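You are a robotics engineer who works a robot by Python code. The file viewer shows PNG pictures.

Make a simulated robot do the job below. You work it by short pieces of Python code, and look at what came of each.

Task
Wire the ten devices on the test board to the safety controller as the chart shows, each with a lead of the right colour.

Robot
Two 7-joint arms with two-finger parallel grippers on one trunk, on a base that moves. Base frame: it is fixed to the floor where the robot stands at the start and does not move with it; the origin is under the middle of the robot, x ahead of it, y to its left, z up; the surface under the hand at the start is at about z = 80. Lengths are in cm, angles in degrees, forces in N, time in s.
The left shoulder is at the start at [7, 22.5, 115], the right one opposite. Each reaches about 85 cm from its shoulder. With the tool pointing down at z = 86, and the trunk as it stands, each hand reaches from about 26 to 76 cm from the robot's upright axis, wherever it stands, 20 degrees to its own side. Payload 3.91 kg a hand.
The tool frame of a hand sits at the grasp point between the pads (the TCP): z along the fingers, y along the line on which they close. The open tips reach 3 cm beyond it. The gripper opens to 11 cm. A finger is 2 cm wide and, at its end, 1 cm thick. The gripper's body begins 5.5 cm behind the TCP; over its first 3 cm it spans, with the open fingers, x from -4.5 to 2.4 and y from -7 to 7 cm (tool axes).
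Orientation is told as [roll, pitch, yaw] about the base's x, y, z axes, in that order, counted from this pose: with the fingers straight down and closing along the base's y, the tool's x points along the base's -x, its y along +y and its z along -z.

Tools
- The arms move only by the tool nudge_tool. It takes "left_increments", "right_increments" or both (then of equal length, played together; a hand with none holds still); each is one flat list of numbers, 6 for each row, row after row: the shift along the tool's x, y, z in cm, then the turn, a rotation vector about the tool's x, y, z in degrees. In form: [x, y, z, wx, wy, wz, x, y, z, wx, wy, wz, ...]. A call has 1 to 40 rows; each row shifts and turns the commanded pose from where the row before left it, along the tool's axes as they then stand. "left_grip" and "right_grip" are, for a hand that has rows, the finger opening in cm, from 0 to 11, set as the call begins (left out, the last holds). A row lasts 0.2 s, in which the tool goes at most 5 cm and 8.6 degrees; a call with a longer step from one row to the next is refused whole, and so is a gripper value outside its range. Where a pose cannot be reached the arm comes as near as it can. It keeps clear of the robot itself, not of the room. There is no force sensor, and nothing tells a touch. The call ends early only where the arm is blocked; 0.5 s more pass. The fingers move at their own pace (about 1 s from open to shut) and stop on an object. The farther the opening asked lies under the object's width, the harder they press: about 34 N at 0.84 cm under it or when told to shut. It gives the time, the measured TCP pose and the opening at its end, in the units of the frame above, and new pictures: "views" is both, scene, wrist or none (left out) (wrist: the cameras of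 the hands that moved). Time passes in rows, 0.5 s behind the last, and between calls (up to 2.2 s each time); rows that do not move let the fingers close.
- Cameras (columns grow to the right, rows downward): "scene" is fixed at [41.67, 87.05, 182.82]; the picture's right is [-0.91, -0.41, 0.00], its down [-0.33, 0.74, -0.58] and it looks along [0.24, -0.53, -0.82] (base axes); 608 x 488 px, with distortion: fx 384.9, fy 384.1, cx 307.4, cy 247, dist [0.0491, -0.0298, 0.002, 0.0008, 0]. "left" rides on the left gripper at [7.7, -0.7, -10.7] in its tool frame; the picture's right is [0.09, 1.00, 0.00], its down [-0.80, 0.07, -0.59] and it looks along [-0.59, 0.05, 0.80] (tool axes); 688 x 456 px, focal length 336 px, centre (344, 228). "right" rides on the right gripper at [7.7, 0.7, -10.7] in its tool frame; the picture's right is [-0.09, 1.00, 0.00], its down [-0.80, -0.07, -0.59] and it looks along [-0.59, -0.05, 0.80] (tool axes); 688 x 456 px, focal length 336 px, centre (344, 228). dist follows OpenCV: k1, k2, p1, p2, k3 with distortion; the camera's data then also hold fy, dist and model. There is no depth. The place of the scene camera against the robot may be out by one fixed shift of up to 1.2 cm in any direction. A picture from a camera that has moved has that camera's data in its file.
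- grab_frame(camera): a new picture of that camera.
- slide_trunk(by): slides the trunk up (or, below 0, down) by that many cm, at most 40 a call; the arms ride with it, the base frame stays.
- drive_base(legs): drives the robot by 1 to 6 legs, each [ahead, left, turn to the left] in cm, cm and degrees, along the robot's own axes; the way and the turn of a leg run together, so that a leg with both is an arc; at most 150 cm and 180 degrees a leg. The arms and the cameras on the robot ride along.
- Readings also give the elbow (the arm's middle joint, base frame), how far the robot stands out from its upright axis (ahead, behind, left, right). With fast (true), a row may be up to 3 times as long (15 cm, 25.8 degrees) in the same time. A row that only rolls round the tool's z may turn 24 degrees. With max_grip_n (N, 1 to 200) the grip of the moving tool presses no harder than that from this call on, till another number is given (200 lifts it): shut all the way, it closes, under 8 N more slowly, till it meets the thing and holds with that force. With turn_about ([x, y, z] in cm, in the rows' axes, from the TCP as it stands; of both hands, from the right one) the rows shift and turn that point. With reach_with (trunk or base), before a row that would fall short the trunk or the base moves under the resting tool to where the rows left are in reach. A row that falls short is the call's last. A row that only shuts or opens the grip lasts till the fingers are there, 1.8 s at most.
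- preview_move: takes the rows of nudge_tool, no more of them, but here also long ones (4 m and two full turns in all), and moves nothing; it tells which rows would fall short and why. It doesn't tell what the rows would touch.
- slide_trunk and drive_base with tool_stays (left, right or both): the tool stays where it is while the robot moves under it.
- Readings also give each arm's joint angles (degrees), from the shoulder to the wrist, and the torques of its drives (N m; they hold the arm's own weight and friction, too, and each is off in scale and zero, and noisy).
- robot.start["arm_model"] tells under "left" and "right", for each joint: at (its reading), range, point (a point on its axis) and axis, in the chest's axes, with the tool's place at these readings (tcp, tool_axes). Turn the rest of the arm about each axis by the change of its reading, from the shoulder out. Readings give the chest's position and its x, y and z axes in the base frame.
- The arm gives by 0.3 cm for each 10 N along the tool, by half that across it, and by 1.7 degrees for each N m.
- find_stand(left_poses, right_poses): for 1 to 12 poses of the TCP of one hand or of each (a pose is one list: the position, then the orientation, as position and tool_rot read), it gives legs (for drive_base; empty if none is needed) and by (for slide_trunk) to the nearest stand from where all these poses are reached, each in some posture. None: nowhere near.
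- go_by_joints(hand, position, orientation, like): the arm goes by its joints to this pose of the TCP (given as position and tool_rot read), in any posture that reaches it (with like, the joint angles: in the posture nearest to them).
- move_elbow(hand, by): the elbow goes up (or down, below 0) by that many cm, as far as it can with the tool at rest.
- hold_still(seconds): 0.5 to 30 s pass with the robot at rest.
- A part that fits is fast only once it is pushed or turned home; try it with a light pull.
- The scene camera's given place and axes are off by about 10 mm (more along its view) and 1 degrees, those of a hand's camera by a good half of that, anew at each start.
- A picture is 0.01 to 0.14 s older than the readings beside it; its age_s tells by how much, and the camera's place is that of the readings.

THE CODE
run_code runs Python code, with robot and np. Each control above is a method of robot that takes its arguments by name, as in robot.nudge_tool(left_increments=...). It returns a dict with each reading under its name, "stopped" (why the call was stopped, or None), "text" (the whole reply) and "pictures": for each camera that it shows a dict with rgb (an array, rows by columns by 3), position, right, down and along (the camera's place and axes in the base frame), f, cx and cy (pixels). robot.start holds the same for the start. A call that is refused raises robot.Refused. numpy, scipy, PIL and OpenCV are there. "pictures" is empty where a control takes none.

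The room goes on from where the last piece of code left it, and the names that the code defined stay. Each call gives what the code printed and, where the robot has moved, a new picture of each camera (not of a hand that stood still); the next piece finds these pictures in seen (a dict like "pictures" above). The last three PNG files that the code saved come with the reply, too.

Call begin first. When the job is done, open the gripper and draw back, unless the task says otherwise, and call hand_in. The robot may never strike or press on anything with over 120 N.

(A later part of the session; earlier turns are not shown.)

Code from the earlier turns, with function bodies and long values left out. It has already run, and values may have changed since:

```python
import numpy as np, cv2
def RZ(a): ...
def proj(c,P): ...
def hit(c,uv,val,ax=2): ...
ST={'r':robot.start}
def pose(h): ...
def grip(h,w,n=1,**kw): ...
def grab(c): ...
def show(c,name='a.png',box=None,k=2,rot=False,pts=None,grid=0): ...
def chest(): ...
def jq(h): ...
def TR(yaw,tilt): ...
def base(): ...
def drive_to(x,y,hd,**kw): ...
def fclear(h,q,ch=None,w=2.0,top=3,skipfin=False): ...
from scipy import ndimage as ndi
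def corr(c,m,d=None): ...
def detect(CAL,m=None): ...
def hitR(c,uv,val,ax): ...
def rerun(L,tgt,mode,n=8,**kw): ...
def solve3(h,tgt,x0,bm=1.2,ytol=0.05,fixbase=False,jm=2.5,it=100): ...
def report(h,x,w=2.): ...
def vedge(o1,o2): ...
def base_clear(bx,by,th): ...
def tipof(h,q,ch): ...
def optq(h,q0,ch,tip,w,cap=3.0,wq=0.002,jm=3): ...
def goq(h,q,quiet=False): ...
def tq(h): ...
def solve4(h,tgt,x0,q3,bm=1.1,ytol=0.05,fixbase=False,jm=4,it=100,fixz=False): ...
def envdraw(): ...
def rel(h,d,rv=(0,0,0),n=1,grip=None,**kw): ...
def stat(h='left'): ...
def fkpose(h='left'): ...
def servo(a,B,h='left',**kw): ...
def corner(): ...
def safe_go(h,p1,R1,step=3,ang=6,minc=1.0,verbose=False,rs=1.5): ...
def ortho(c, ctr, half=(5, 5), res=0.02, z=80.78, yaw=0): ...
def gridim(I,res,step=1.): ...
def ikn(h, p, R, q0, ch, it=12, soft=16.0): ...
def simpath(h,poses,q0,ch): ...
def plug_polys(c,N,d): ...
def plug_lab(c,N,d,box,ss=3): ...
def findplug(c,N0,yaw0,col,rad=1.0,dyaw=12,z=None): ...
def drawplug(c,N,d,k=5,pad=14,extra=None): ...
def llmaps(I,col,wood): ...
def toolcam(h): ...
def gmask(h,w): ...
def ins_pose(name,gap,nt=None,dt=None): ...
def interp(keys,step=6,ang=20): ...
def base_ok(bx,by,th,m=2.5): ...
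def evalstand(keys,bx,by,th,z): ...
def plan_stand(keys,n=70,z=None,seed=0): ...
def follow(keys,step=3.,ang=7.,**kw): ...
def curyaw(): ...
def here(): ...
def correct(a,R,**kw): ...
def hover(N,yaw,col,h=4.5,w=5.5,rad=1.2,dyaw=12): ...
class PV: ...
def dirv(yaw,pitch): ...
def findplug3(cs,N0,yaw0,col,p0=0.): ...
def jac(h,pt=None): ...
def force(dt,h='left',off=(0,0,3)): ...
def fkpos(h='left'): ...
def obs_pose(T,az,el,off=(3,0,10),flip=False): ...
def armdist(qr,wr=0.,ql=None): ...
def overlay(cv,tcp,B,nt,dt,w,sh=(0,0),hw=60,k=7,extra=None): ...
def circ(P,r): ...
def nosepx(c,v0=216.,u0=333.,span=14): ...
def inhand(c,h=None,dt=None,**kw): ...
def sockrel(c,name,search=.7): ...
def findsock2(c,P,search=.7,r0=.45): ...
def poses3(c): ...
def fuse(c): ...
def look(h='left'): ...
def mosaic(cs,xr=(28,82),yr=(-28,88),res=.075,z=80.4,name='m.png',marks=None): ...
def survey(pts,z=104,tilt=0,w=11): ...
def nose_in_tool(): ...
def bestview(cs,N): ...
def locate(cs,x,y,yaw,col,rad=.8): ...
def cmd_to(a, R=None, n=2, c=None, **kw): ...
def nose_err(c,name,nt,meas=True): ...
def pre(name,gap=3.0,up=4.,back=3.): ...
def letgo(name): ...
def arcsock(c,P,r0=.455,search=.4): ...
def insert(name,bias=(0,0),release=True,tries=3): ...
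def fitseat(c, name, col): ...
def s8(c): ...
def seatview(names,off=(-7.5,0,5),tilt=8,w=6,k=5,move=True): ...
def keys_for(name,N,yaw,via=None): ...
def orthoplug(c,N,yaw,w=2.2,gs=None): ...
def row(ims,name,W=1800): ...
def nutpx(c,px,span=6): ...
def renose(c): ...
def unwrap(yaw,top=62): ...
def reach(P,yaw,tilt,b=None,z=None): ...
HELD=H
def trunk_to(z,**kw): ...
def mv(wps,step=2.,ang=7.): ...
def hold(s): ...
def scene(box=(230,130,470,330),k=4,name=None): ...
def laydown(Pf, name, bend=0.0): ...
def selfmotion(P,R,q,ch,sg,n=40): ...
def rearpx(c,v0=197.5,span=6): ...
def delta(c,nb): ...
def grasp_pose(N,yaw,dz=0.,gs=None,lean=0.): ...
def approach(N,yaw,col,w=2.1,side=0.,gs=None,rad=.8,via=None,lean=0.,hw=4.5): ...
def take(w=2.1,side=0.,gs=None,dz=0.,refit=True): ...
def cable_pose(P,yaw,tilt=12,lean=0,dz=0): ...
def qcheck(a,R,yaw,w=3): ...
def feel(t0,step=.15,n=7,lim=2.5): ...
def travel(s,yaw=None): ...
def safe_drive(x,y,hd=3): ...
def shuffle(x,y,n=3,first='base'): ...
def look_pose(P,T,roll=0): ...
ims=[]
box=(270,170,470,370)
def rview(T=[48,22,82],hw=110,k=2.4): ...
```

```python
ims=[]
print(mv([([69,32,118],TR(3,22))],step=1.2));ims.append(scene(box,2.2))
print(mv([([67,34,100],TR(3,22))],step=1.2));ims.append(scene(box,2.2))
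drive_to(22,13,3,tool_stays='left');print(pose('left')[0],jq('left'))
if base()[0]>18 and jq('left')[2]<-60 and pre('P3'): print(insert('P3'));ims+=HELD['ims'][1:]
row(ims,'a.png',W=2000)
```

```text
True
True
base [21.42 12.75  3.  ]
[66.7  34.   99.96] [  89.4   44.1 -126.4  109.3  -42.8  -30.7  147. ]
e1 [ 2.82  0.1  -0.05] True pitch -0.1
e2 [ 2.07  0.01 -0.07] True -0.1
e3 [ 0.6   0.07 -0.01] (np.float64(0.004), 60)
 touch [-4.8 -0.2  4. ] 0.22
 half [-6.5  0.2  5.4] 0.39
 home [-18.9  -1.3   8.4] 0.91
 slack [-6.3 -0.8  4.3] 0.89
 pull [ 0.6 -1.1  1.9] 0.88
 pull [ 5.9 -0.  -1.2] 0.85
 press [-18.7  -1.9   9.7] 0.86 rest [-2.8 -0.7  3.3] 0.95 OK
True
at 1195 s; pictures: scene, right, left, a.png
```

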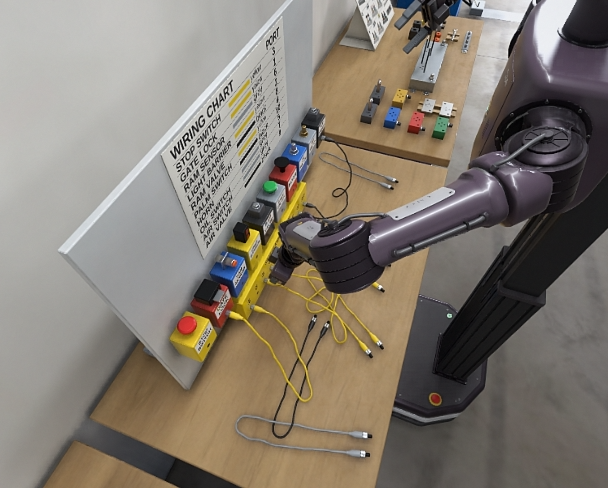

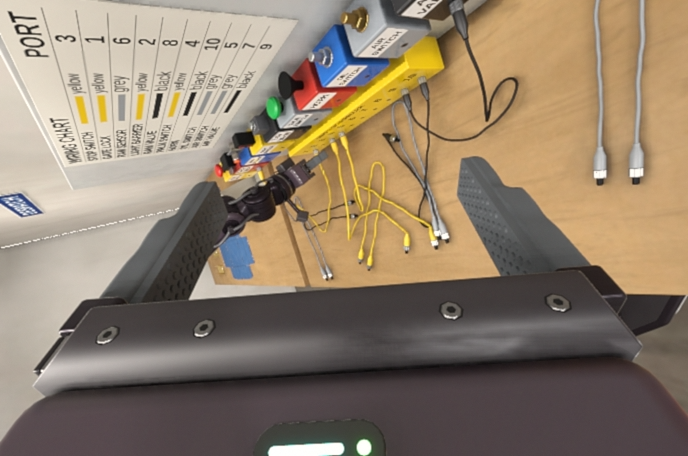

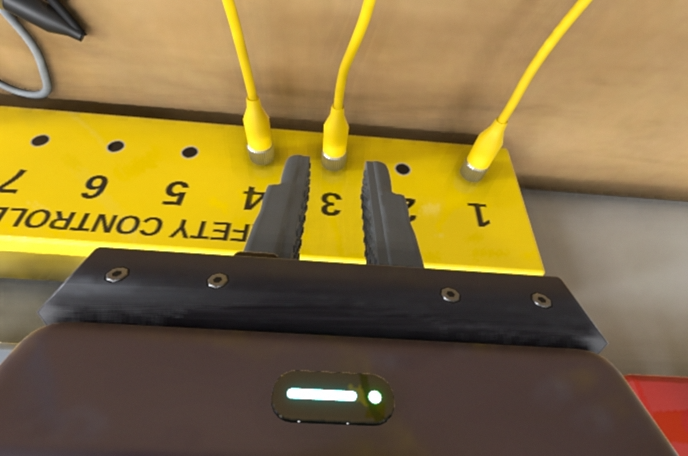

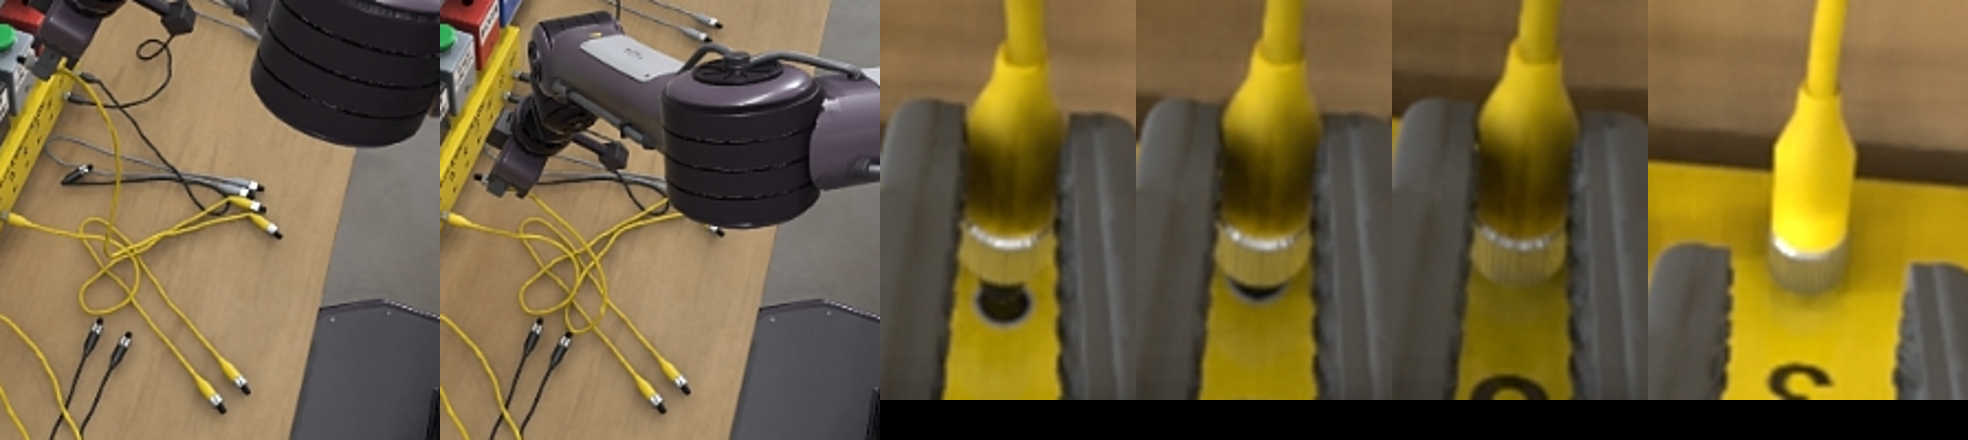

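```python
p,y=here();follow([(p,y),(p+[-7,-2,12],3)]);drive_to(10,8,3)
SV=survey([(48,28)],z=104);m=mosaic(SV,xr=(32,70),yr=(5,55),res=.06,name=None)
sc=grab('scene');print(hit(sc,(384,291),80.7),hit(sc,(374,284),80.7));m.save('m.png')
```

```text
base [10.18  7.83  3.1 ]
[43.81 26.29 80.7 ] [47.3  25.23 80.7 ]
at 1201 s; pictures: scene, right, left, m.png
```

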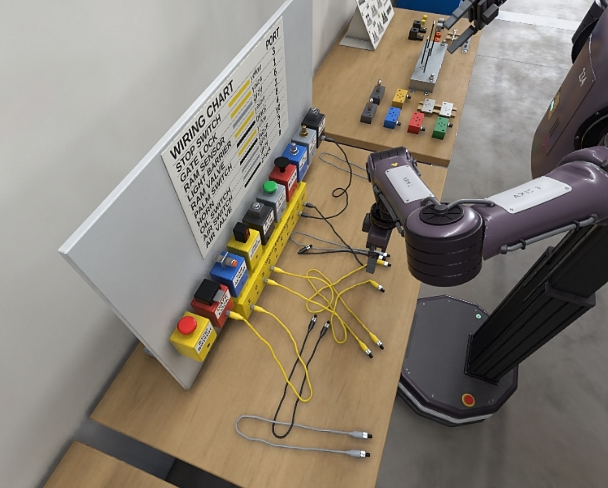

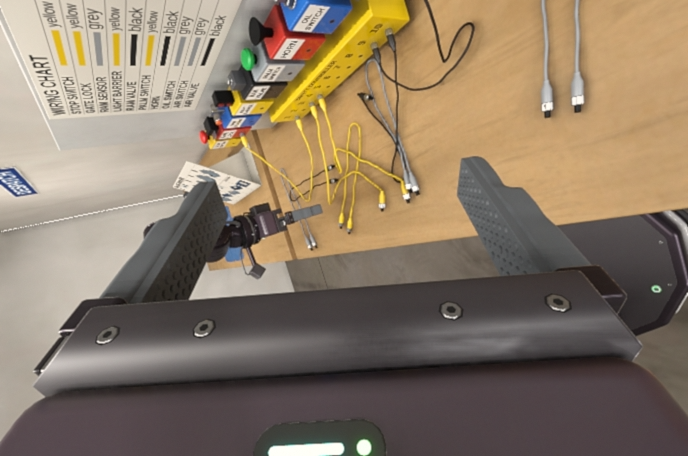

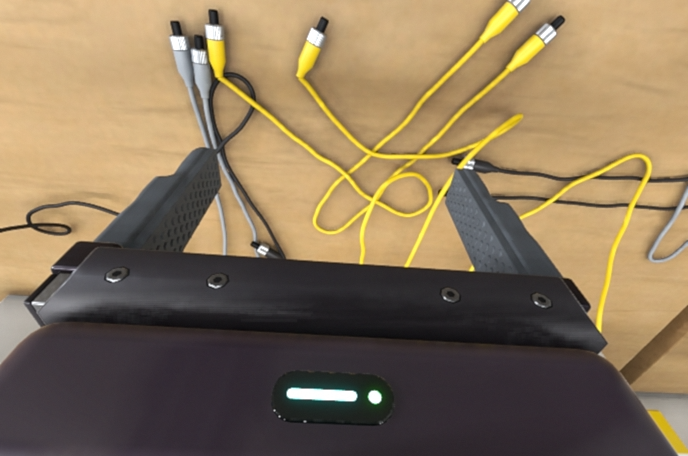

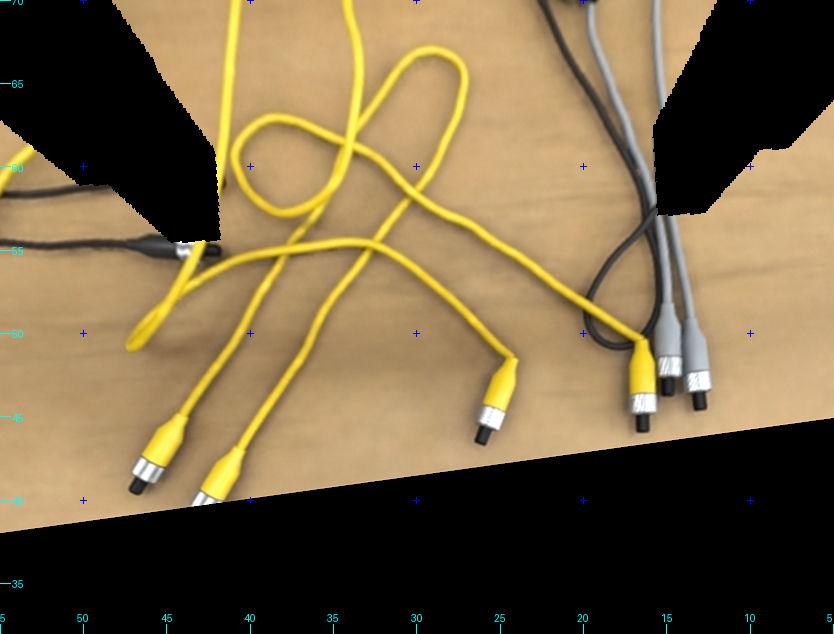

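```python
N,yw,_=locate(SV,43.5,26.2,157,'Y');yw=unwrap(yw);print(plan_stand([(ins_pose('D1',-1.1)[0],3),([60,66,108],3),([50,60,110],3)]))
ok=approach(N,yw,'Y') and HELD['s']>.9 and take();ims=HELD['ims']
if ok:
    p,y=here();ok=follow([(p,y),(p+[2,3,14],y),([50,36,108],-90),([50,38,110],3)],step=2.5)
if ok:
    drive_to(12,34,3);print(pose('left')[0],jq('left'));ims.append(scene((190,230,420,430),2))
row(ims,'a.png')
```

```text
Y [43.32 26.26 80.75] 159.0 1.44
[ 14.     7.38  35.3    3.   137.84]
plug [43.53 26.03 80.75] -201.5 score 1.52 [(11.3, 'body', 'table')]
refit [-0.   -0.06  0.  ] -0.1 1.53
down: dz -0.07 F [-0.1 -0.1  0.7]
width 1.35 1.45 h -2.75 nose [-2.64  0.12  4.03] [332.5 216.9] 154
base [11.59 33.97  3.1 ]
[ 51.88  64.17 109.85] [ 80.1  76.8 -98.8 127.3 -60.2 -28.9 133.1]
at 1227 s; pictures: scene, right, left, a.png
```

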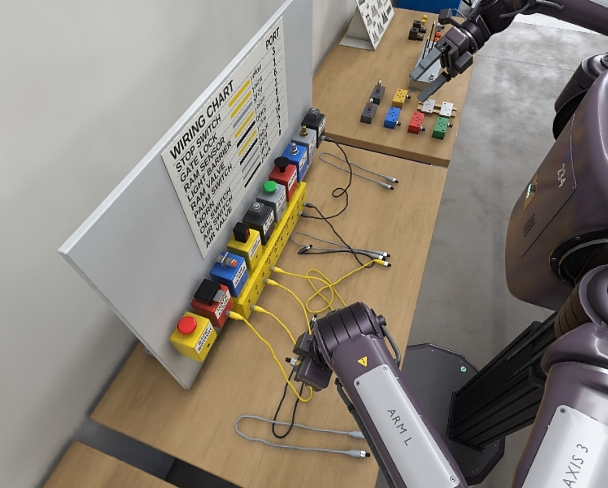

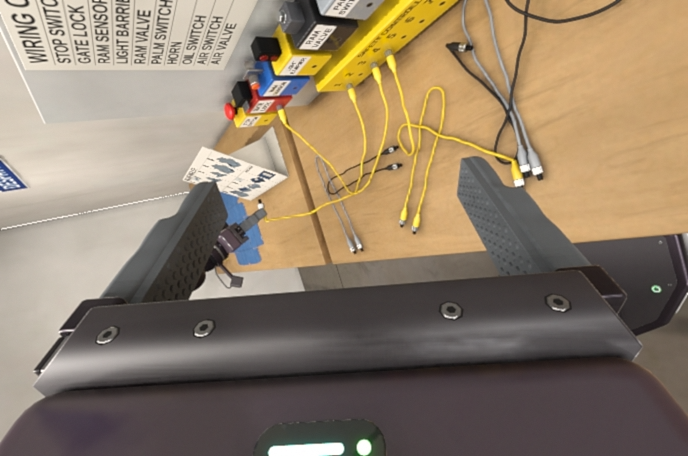

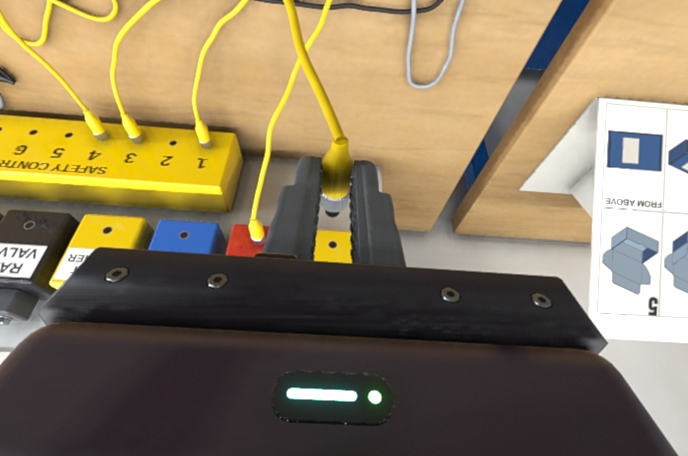

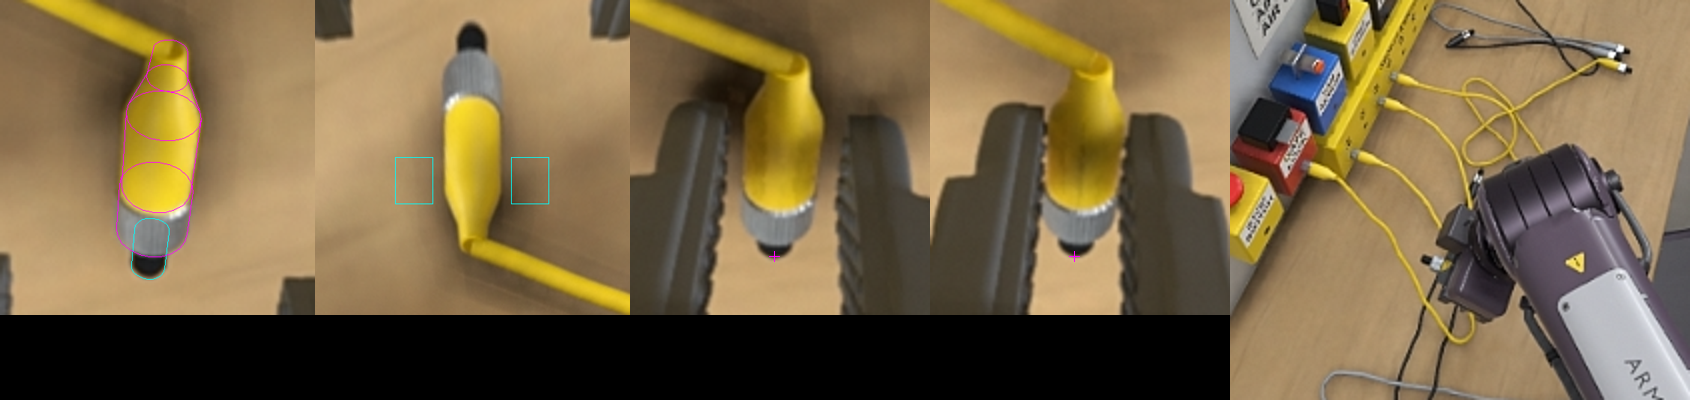

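```python
print(ST['r']['left_width'])
if pre('D1',up=2,back=4): print(jq('left'),fclear('left',jq('left')),ST['r']['left_width']);print(insert('D1'))
row(HELD['ims'],'a.png')
```

```text
1.36
[ 73.5  50.6 -98.9  84.  -47.7 -19.3 117.7] [(4.9, 'fin', 'dev'), (4.9, 'box', 'dev'), (6.7, 'body', 'dev')] 1.36
e1 [ 2.92  0.23 -0.03] True pitch -0.5
e2 [ 1.95 -0.04 -0.06] True -0.5
e3 [ 0.66 -0.08 -0.01] (np.float64(0.006), 60)
 touch [-8.9 -1.6  1.4] -0.3
 blocked, hole at [0.   0.02 0.26]
e2 [ 2.03  0.05 -0.  ] True -0.5
e3 [ 0.75  0.03 -0.16] (np.float64(0.006), 60)
 touch [-2.4 -0.7 -1.2] 0.11
 half [-7.6 -1.1 -0. ] 0.29
 home [-16.7  -3.1  -2.4] 0.74
 slack [-7.2 -1.2 -1.2] 0.74
 pull [-2.  -0.6 -1. ] 0.79
 pull [ 3.4 -0.9 -2.6] 0.77
 press [-16.6  -3.8  -1.9] 0.77 rest [-2.3 -1.5  0.1] 0.71 NOT SURE
False
at 1242 s; pictures: scene, left, a.png
```

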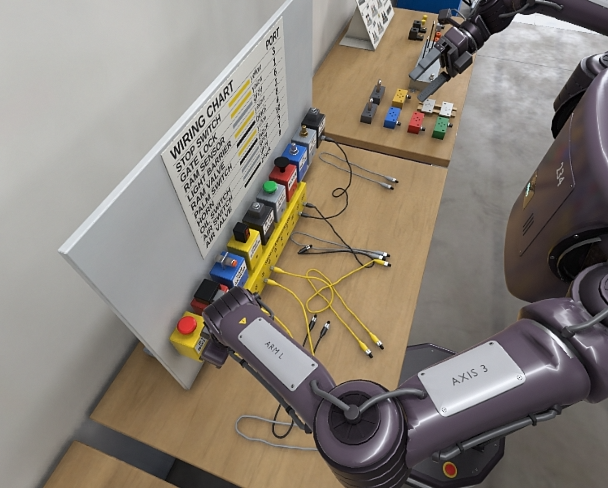

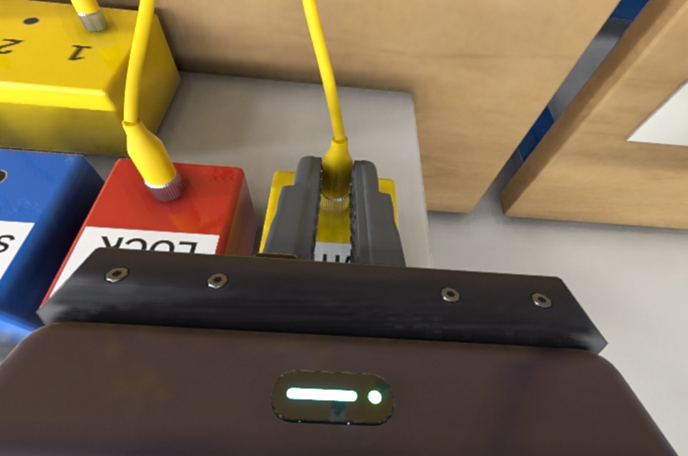

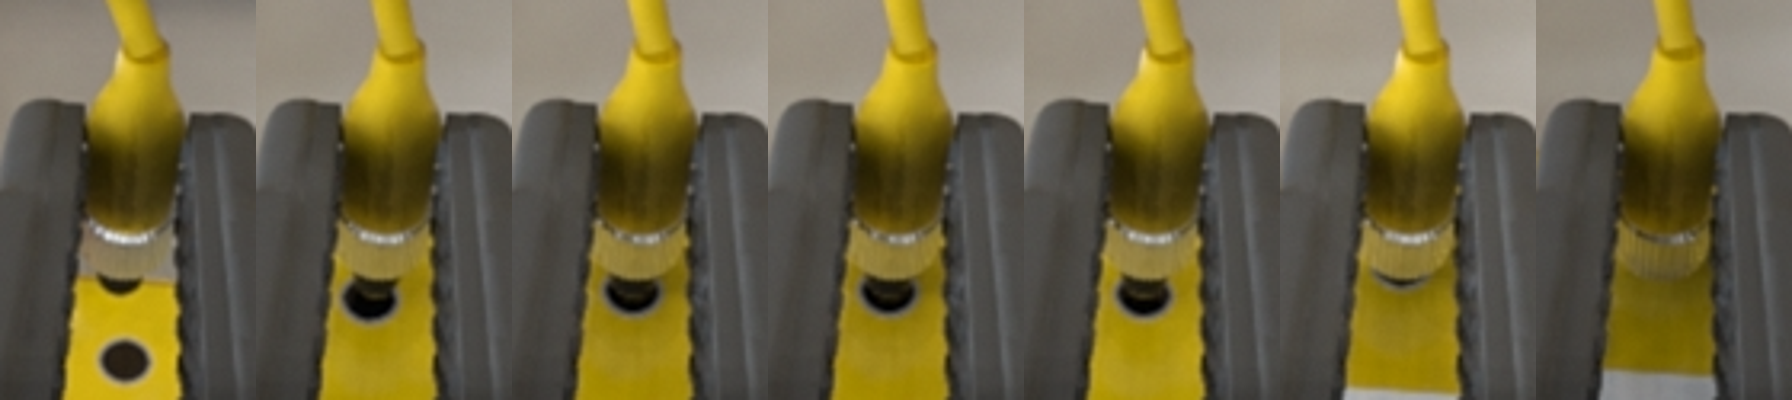

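```python
letgo('D1');I=seatview(['D1','D2'],off=(-9,0,6.5),tilt=10,w=11,k=4)
c=look();p,y=here();follow([(p,y),(p+[-6,0,4],3)])
SV=survey([(58,56),(54,40)],z=109);row([show(c,None,box=(200,140,490,280),k=2.6),mosaic(SV,xr=(40,80),yr=(10,85),res=.075,name=None)],'a.png')
```

```text
at 1250 s; pictures: scene, left, a.png
```

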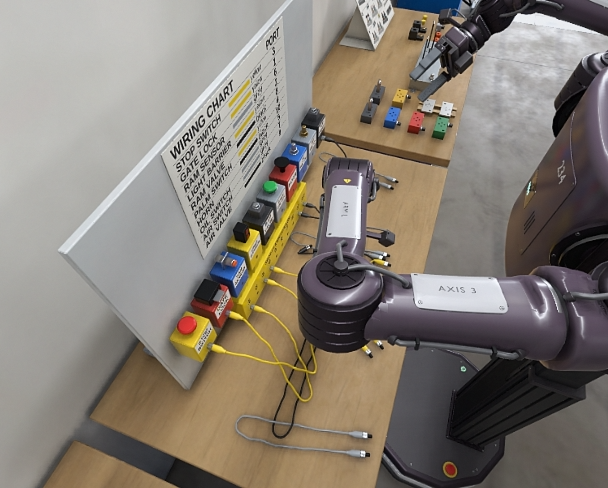

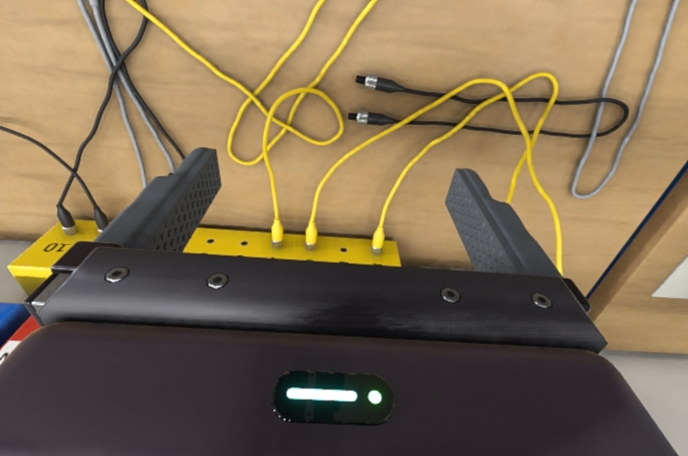

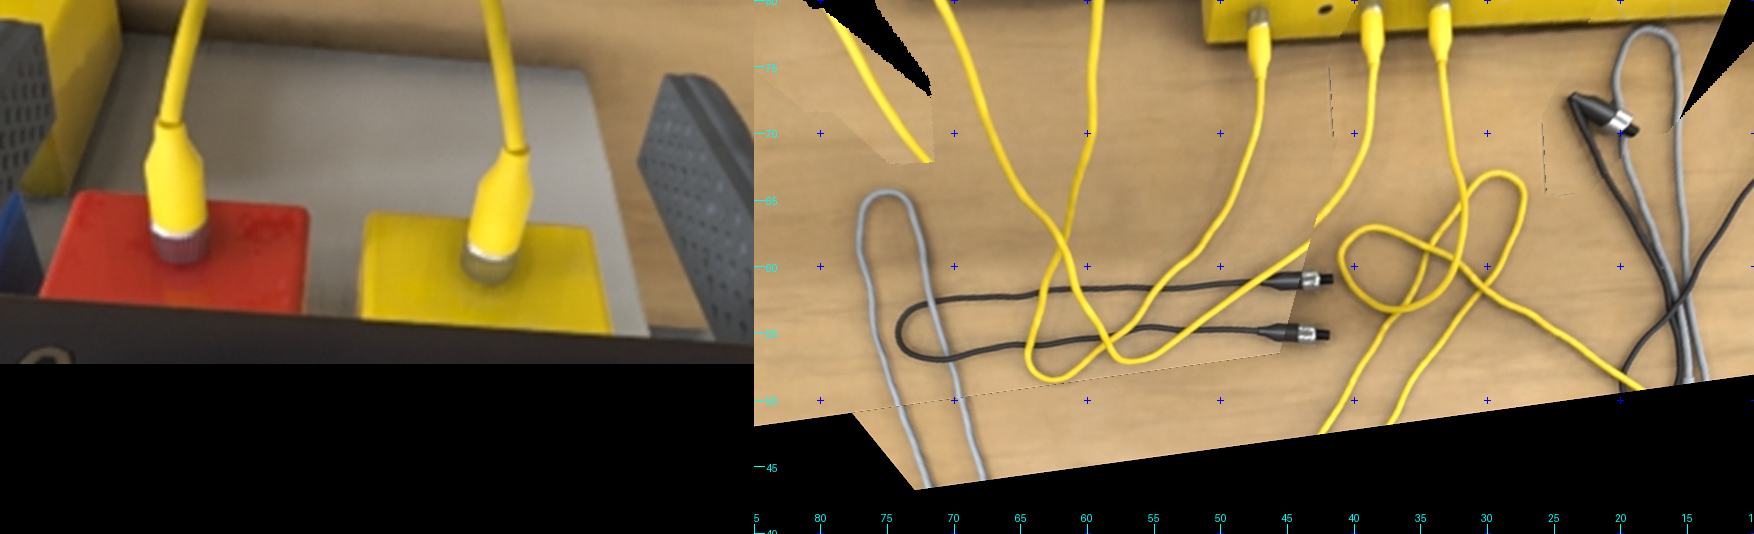

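```python
s=open('lib20.py').read().replace("(dep+d1+d0)/3>.78","(dep+d1+d0)/3>.68");open('lib20.py','w').write(s);exec(s);exec(open('lib23.py').read())
print(travel([0,14,-4,3,138]),base(),chest()[0])
SV=survey([(62,20),(50,14)],z=100);mosaic(SV,xr=(40,80),yr=(-18,38),res=.045)
```

```text
PREVIEW: left hand would fall short: row 2, 3 (row 2: joint 5, 7 at its end (1 is at the shoulder); short by 0.5 cm and 5.0 degrees; another posture of the arm reaches the last pose; with reach_with the robot looks for a place from which the rows are in reach)
False [11.86 34.25  3.1 ] [ 12.4   33.65 143.54]
skip 62 20 left hand would fall short: row 6 (row 6: the arm would meet the robot's body; short by 3.9 cm and 0.0 degrees; no clear posture reaches the last pose
skip 50 14 left hand would fall short: row 6, 7 (row 6: the arm would meet the robot's body; short by 1.4 cm and 0.0 degrees; no clear posture reaches the last p
at 1250 s; pictures: scene, m.png
```

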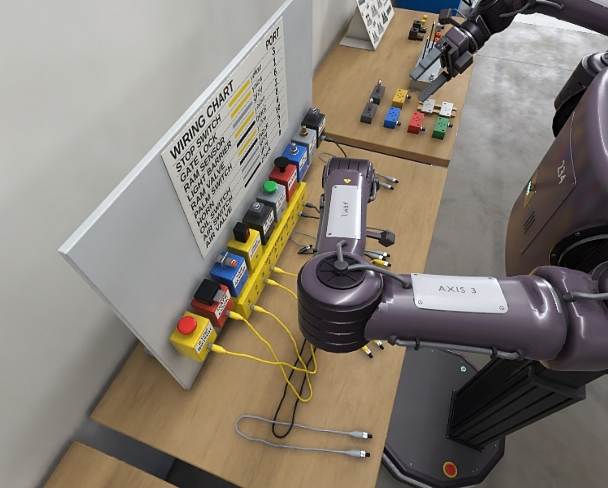

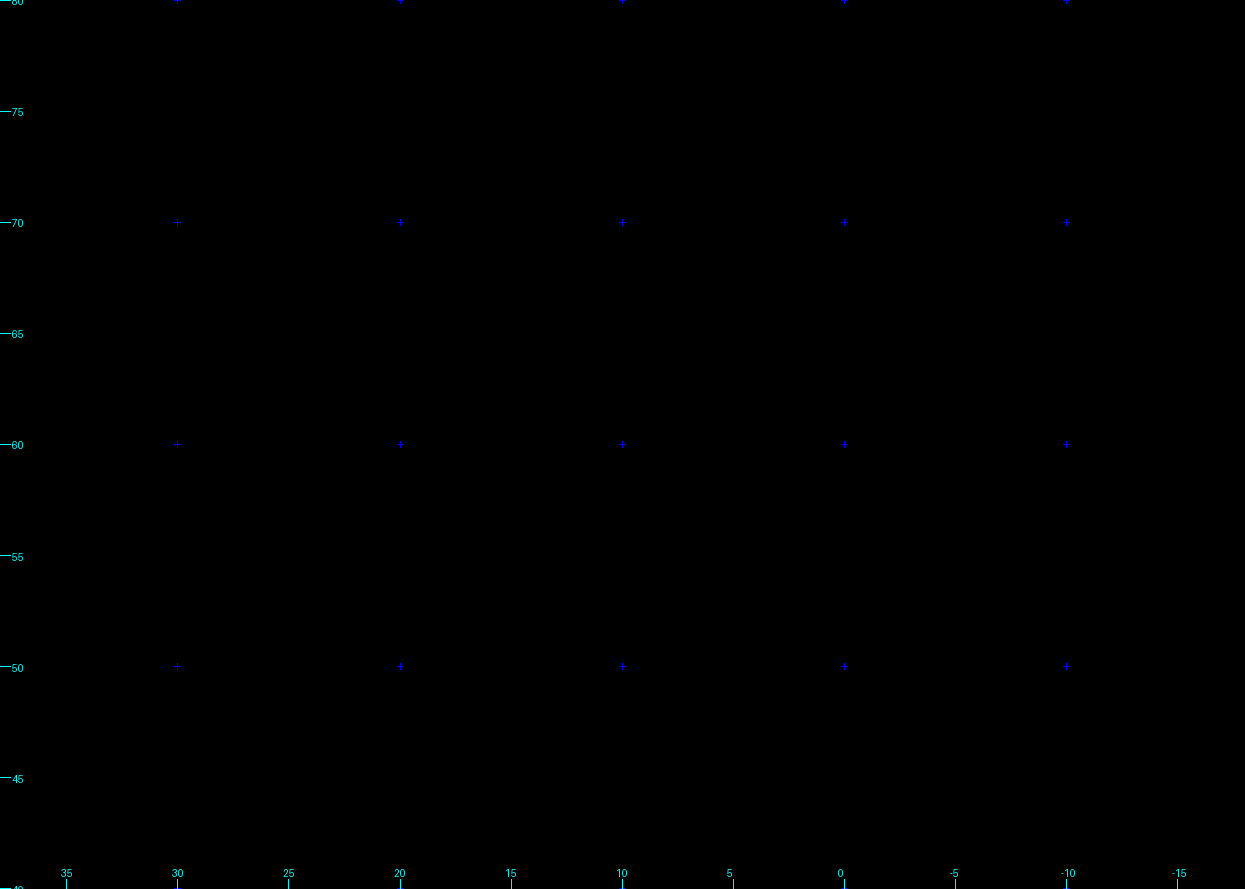

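```python
s=open('lib30.py').read().replace("if not follow([(p,y),([p[0]-2,p[1],max(p[2],t[2]-4)],y),(t,y1)],step=4,ang=8): return False","assert follow([(p,y)]+([([p[0]-2,p[1],t[2]-5],y)] if p[2]<t[2]-7 else [])+[(t,y1)],step=4,ang=8),'tuck failed'");open('lib30.py','w').write(s);exec(s)
print(travel([0,14,-4,3,138]),base(),chest()[0])
SV=survey([(62,20),(50,14)],z=100);mosaic(SV,xr=(40,80),yr=(-18,38),res=.05)
```

```text
left at [ 51.32  57.73 108.37] [0.2, -21.9, 2.9] err [ 0.16 -0.03  0.37] 0.2 w 11.0
base [14.15 -4.34  3.1 ]
True [14.15 -4.35  3.1 ] [ 14.31  -4.43 138.07]
at 1261 s; pictures: scene, right, left, m.png
```

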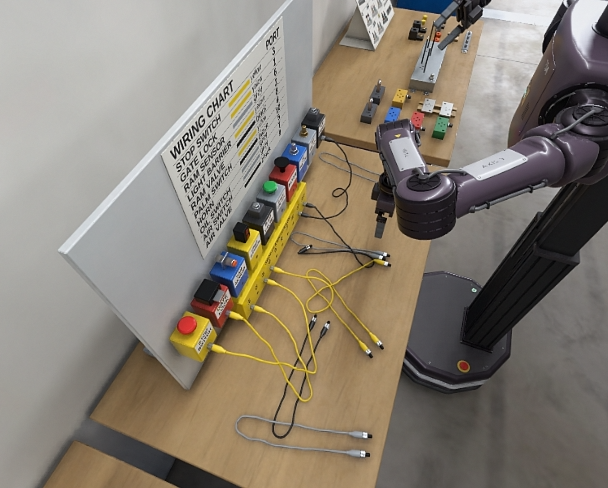

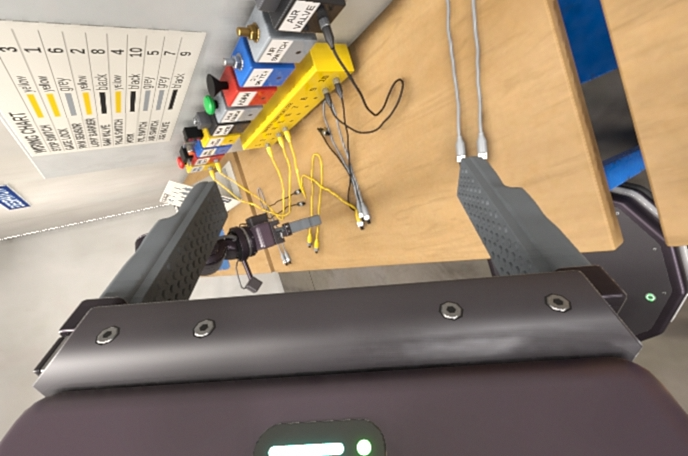

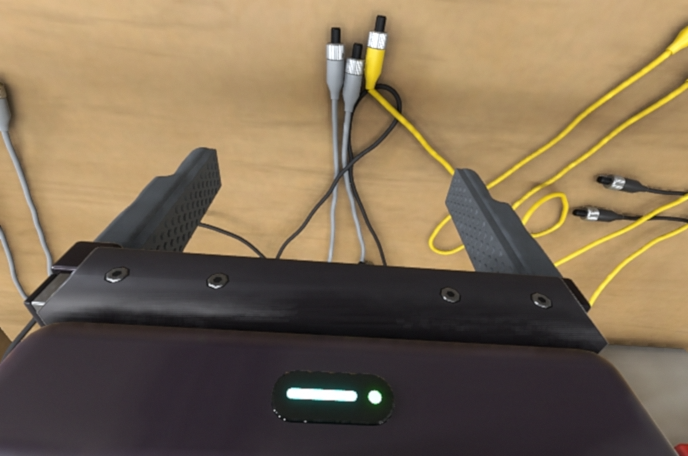

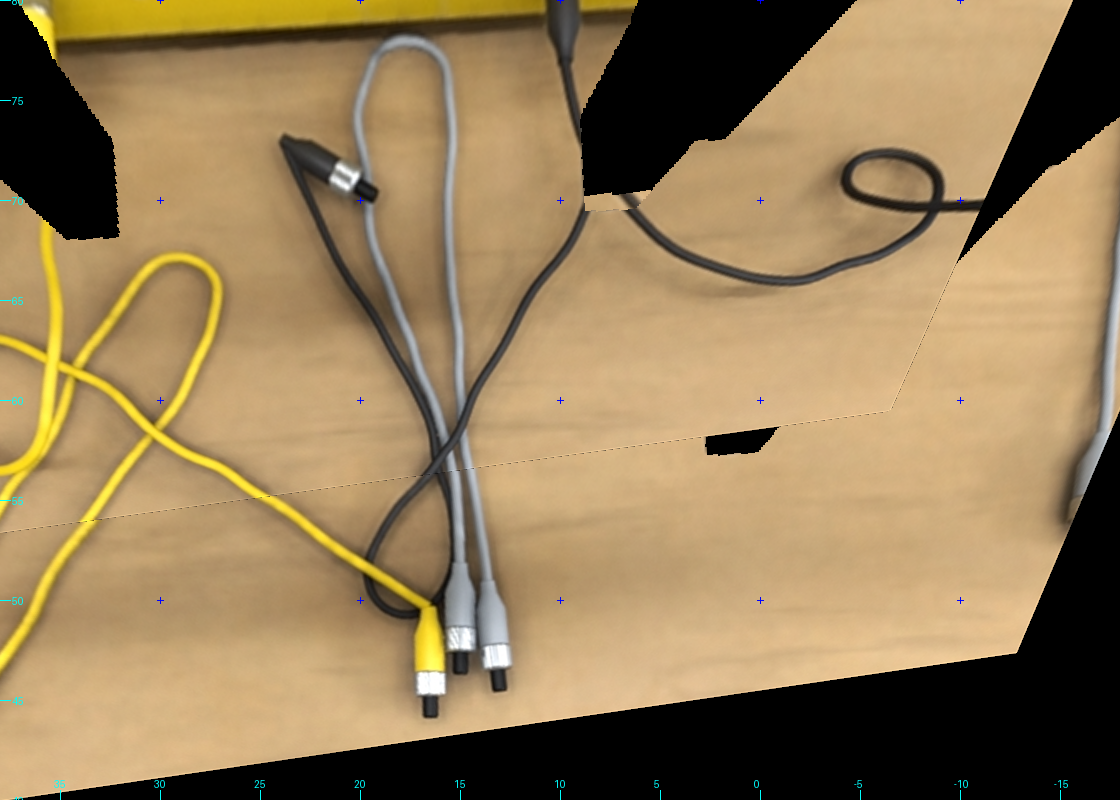

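```python
src='''
def pinch(P,yaw,w=2.4,tilt=18,side=0.,via=None):
    P=np.array([P[0],P[1],80.25]);a,R=cable_pose(P+RZ(yaw)[:,1]*side,yaw,tilt);q=qcheck(a,R,yaw);assert q[1]<.2 and q[3][0][0]>.6,q
    assert mv((via or [(np.array([min(a[0],62),a[1],95]),R)]),step=3.5);grip('left',w)
    assert mv([(a+[0,0,1.6],R)],step=2.5);t0=tq('left');c=look();ims=[show(c,None,box=(250,80,430,240),k=2,pts=proj(c,[P]))]
    cmd_to(a+[0,0,.1],None,n=3,c=c);t0=(t0+tq('left'))/2;F=force(tq('left')-t0)
    if F[2]<1.5: c=feel(t0,n=3,lim=2)
    c=look();ims.append(show(c,None,box=(250,80,430,240),k=2));print('pinch dz',round(c['tcp'][2]-a[2],2));wd=grip('left',0);rel('left',[0,0,1.5],n=2);c=look();ims.append(show(c,None,box=(250,80,430,240),k=2));print('width',wd,c['w'])
    return .2<c['w']<.6,ims
'''
open('lib32.py','w').write(src);exec(src)
ok,ims=pinch([67.6,21.55],22,w=1.9,side=.25,tilt=20)
if ok:
    print(mv([([62,19,98],TR(10,20))],step=1.5));ims.append(scene((270,170,430,320),3))
row(ims,'a.png')
```

```text
pinch dz 0.07
width 0.34 0.34
True
at 1271 s; pictures: scene, left, a.png
```

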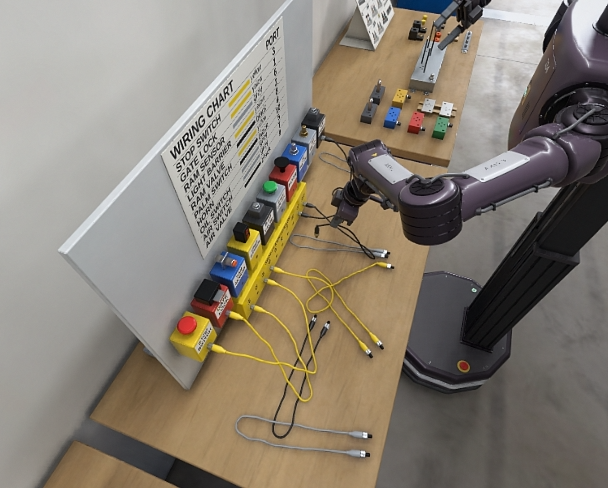

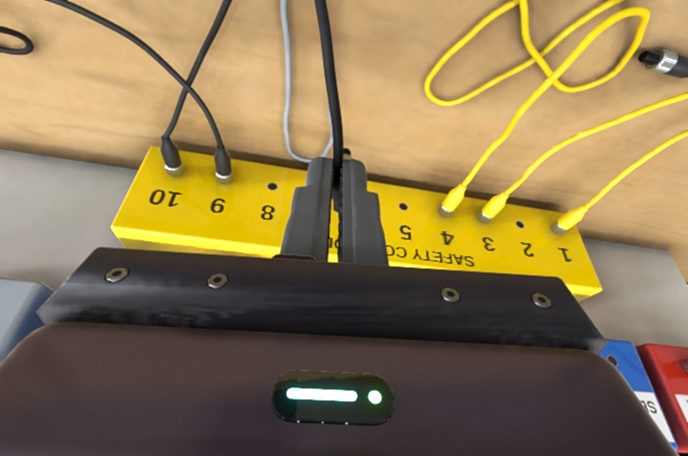

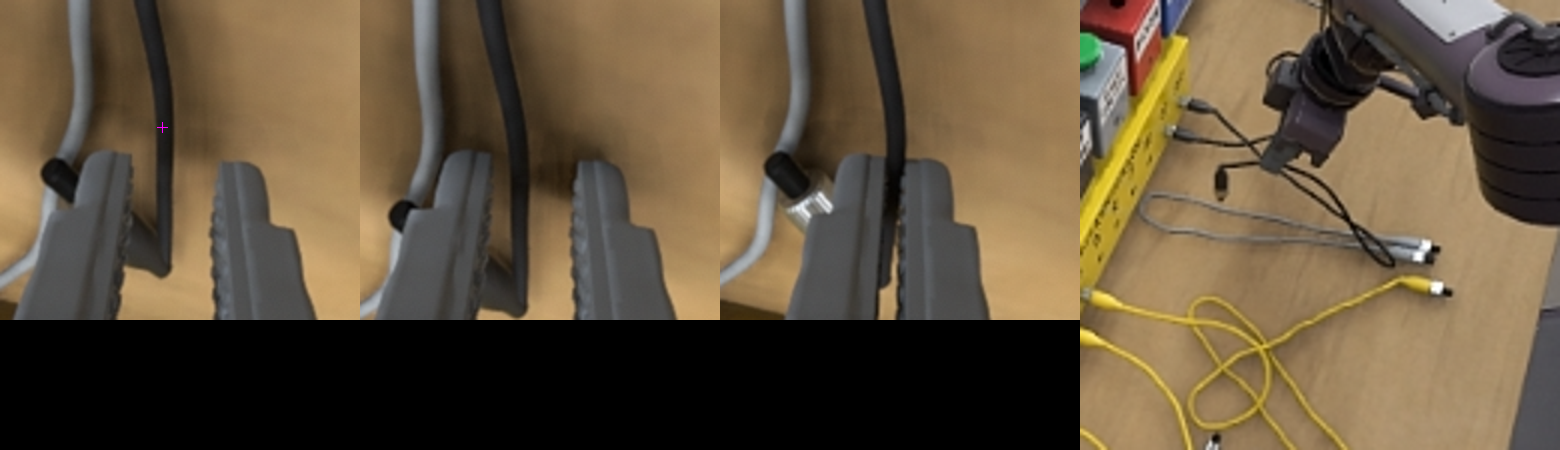

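```python
ims=[];box=(290,150,450,310)
ok=mv([([60,15,112],TR(-20,20))],step=1.5) and follow([here(),([56,6,110],-100),([48,-3,102],-170)],step=1.5);ims.append(scene(box,3))
ok=ok and mv([([47,-3,93],TR(-175,22)),([49,-3,87.5],TR(-178,22)),([49.5,-3,84.2],TR(-180,22))],step=1.)
if ok:
    ims.append(scene(box,3));grip('left',1.2);grip('left',2.5);rel('left',[0,0,6],n=3);hold(1);follow([here(),([52,6,100],-90),([52,12,102],3)],step=4)
    SV=survey([(50,12)],z=101);ims.append(mosaic(SV,xr=(34,72),yr=(-24,38),res=.07,name=None))
row(ims,'a.png',W=2000)
```

```text
at 1300 s; pictures: scene, left, a.png
```

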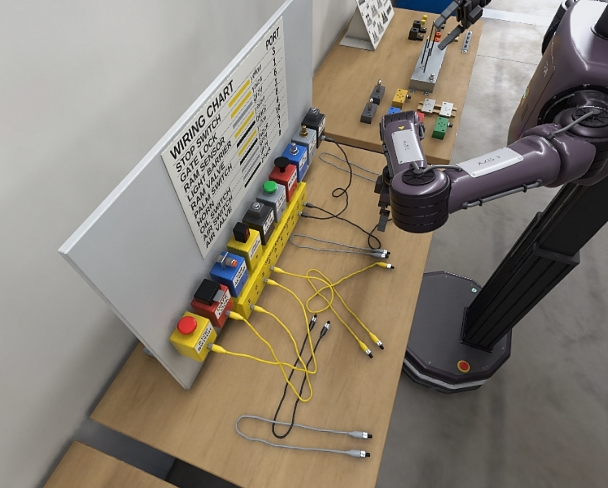

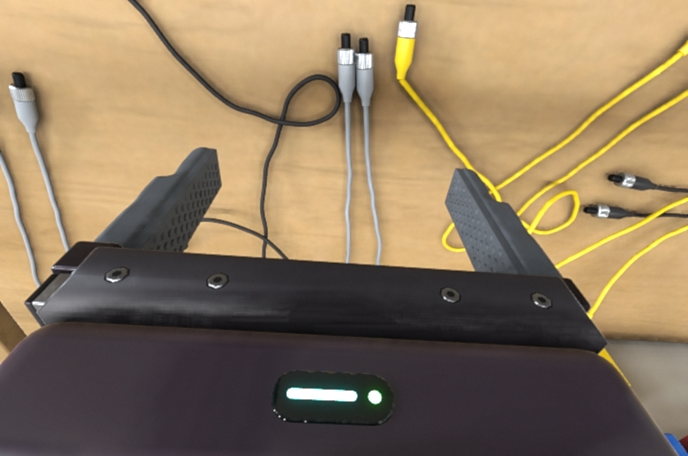

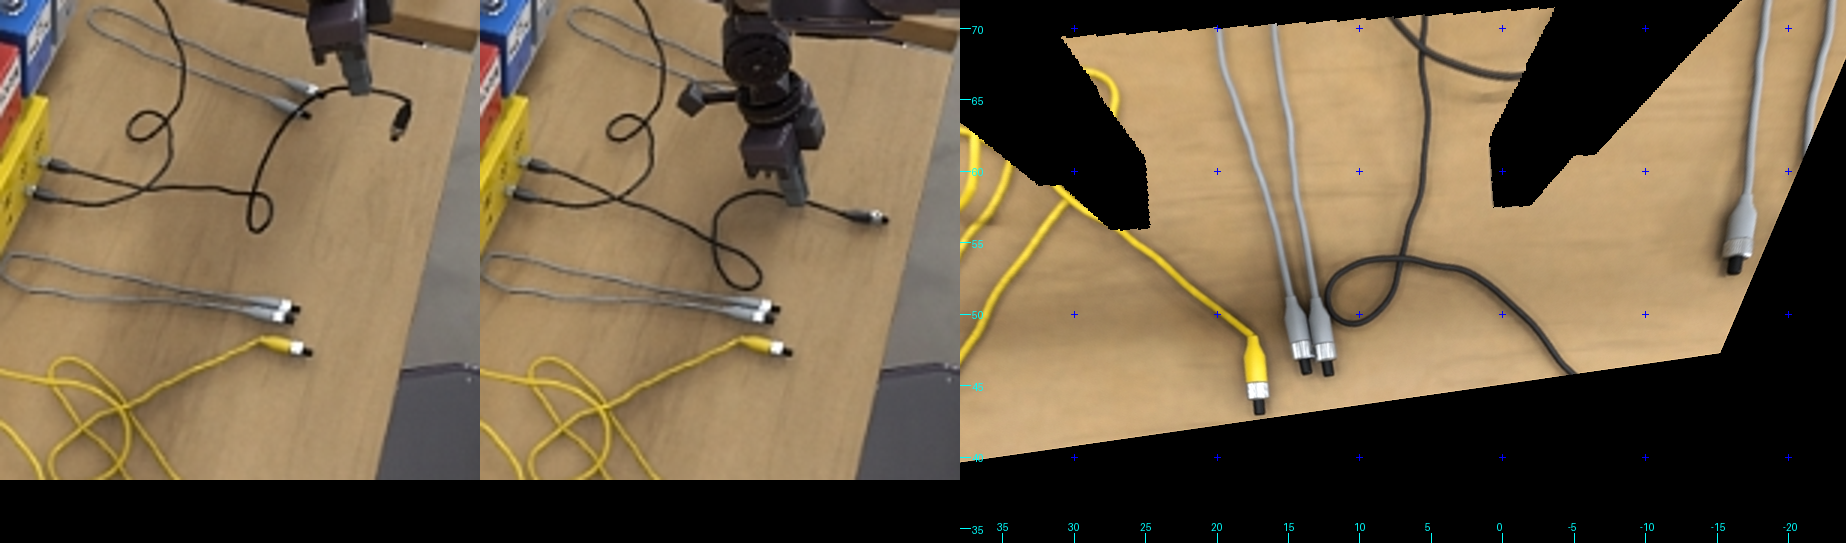

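```python
c=SV[0];mosaic(SV,xr=(54,68),yr=(10,24),res=.02,name='m.png')
def trace(c,P,yaw,rad=1.0):
    # centre of a cable across direction yaw near P
    t=np.arange(-rad,rad,.03);X=np.array([P[0],P[1],80.25])+np.outer(t,RZ(yaw)[:,1]);uv=proj(c,X);I=np.stack([ndi.map_coordinates(c['rgb'][...,k].astype(float),uv.T[::-1],order=1) for k in range(3)],1)
    ch=I/I.sum(1,keepdims=True);d=np.abs(ch-np.median(ch,0)).sum(1);w=np.maximum(d-.5*d.max(),0);return X.T@w/w.sum()
Pa=trace(c,[61,16.9],15);print(Pa,trace(c,[61,14.5],5))
ok,ims=pinch(Pa,17,w=1.7,side=.2,tilt=18)
if ok:
    p,B=pose('left');mv([(p+[6,3,-.9],B)],step=.8);grip('left',1.2);grip('left',2.);rel('left',[-1,0,6],n=3)
    SV=survey([(53,18)],z=98);ims.append(mosaic(SV,xr=(40,72),yr=(0,34),res=.05,name=None))
row(ims,'a.png')
```

```text
[60.85 17.44 80.25] [60.98 14.77 80.25]
  z 83.3 [-1.2 -0.   2.6]
pinch dz -0.1
width 0.33 0.33
at 1315 s; pictures: scene, left, m.png, a.png
```

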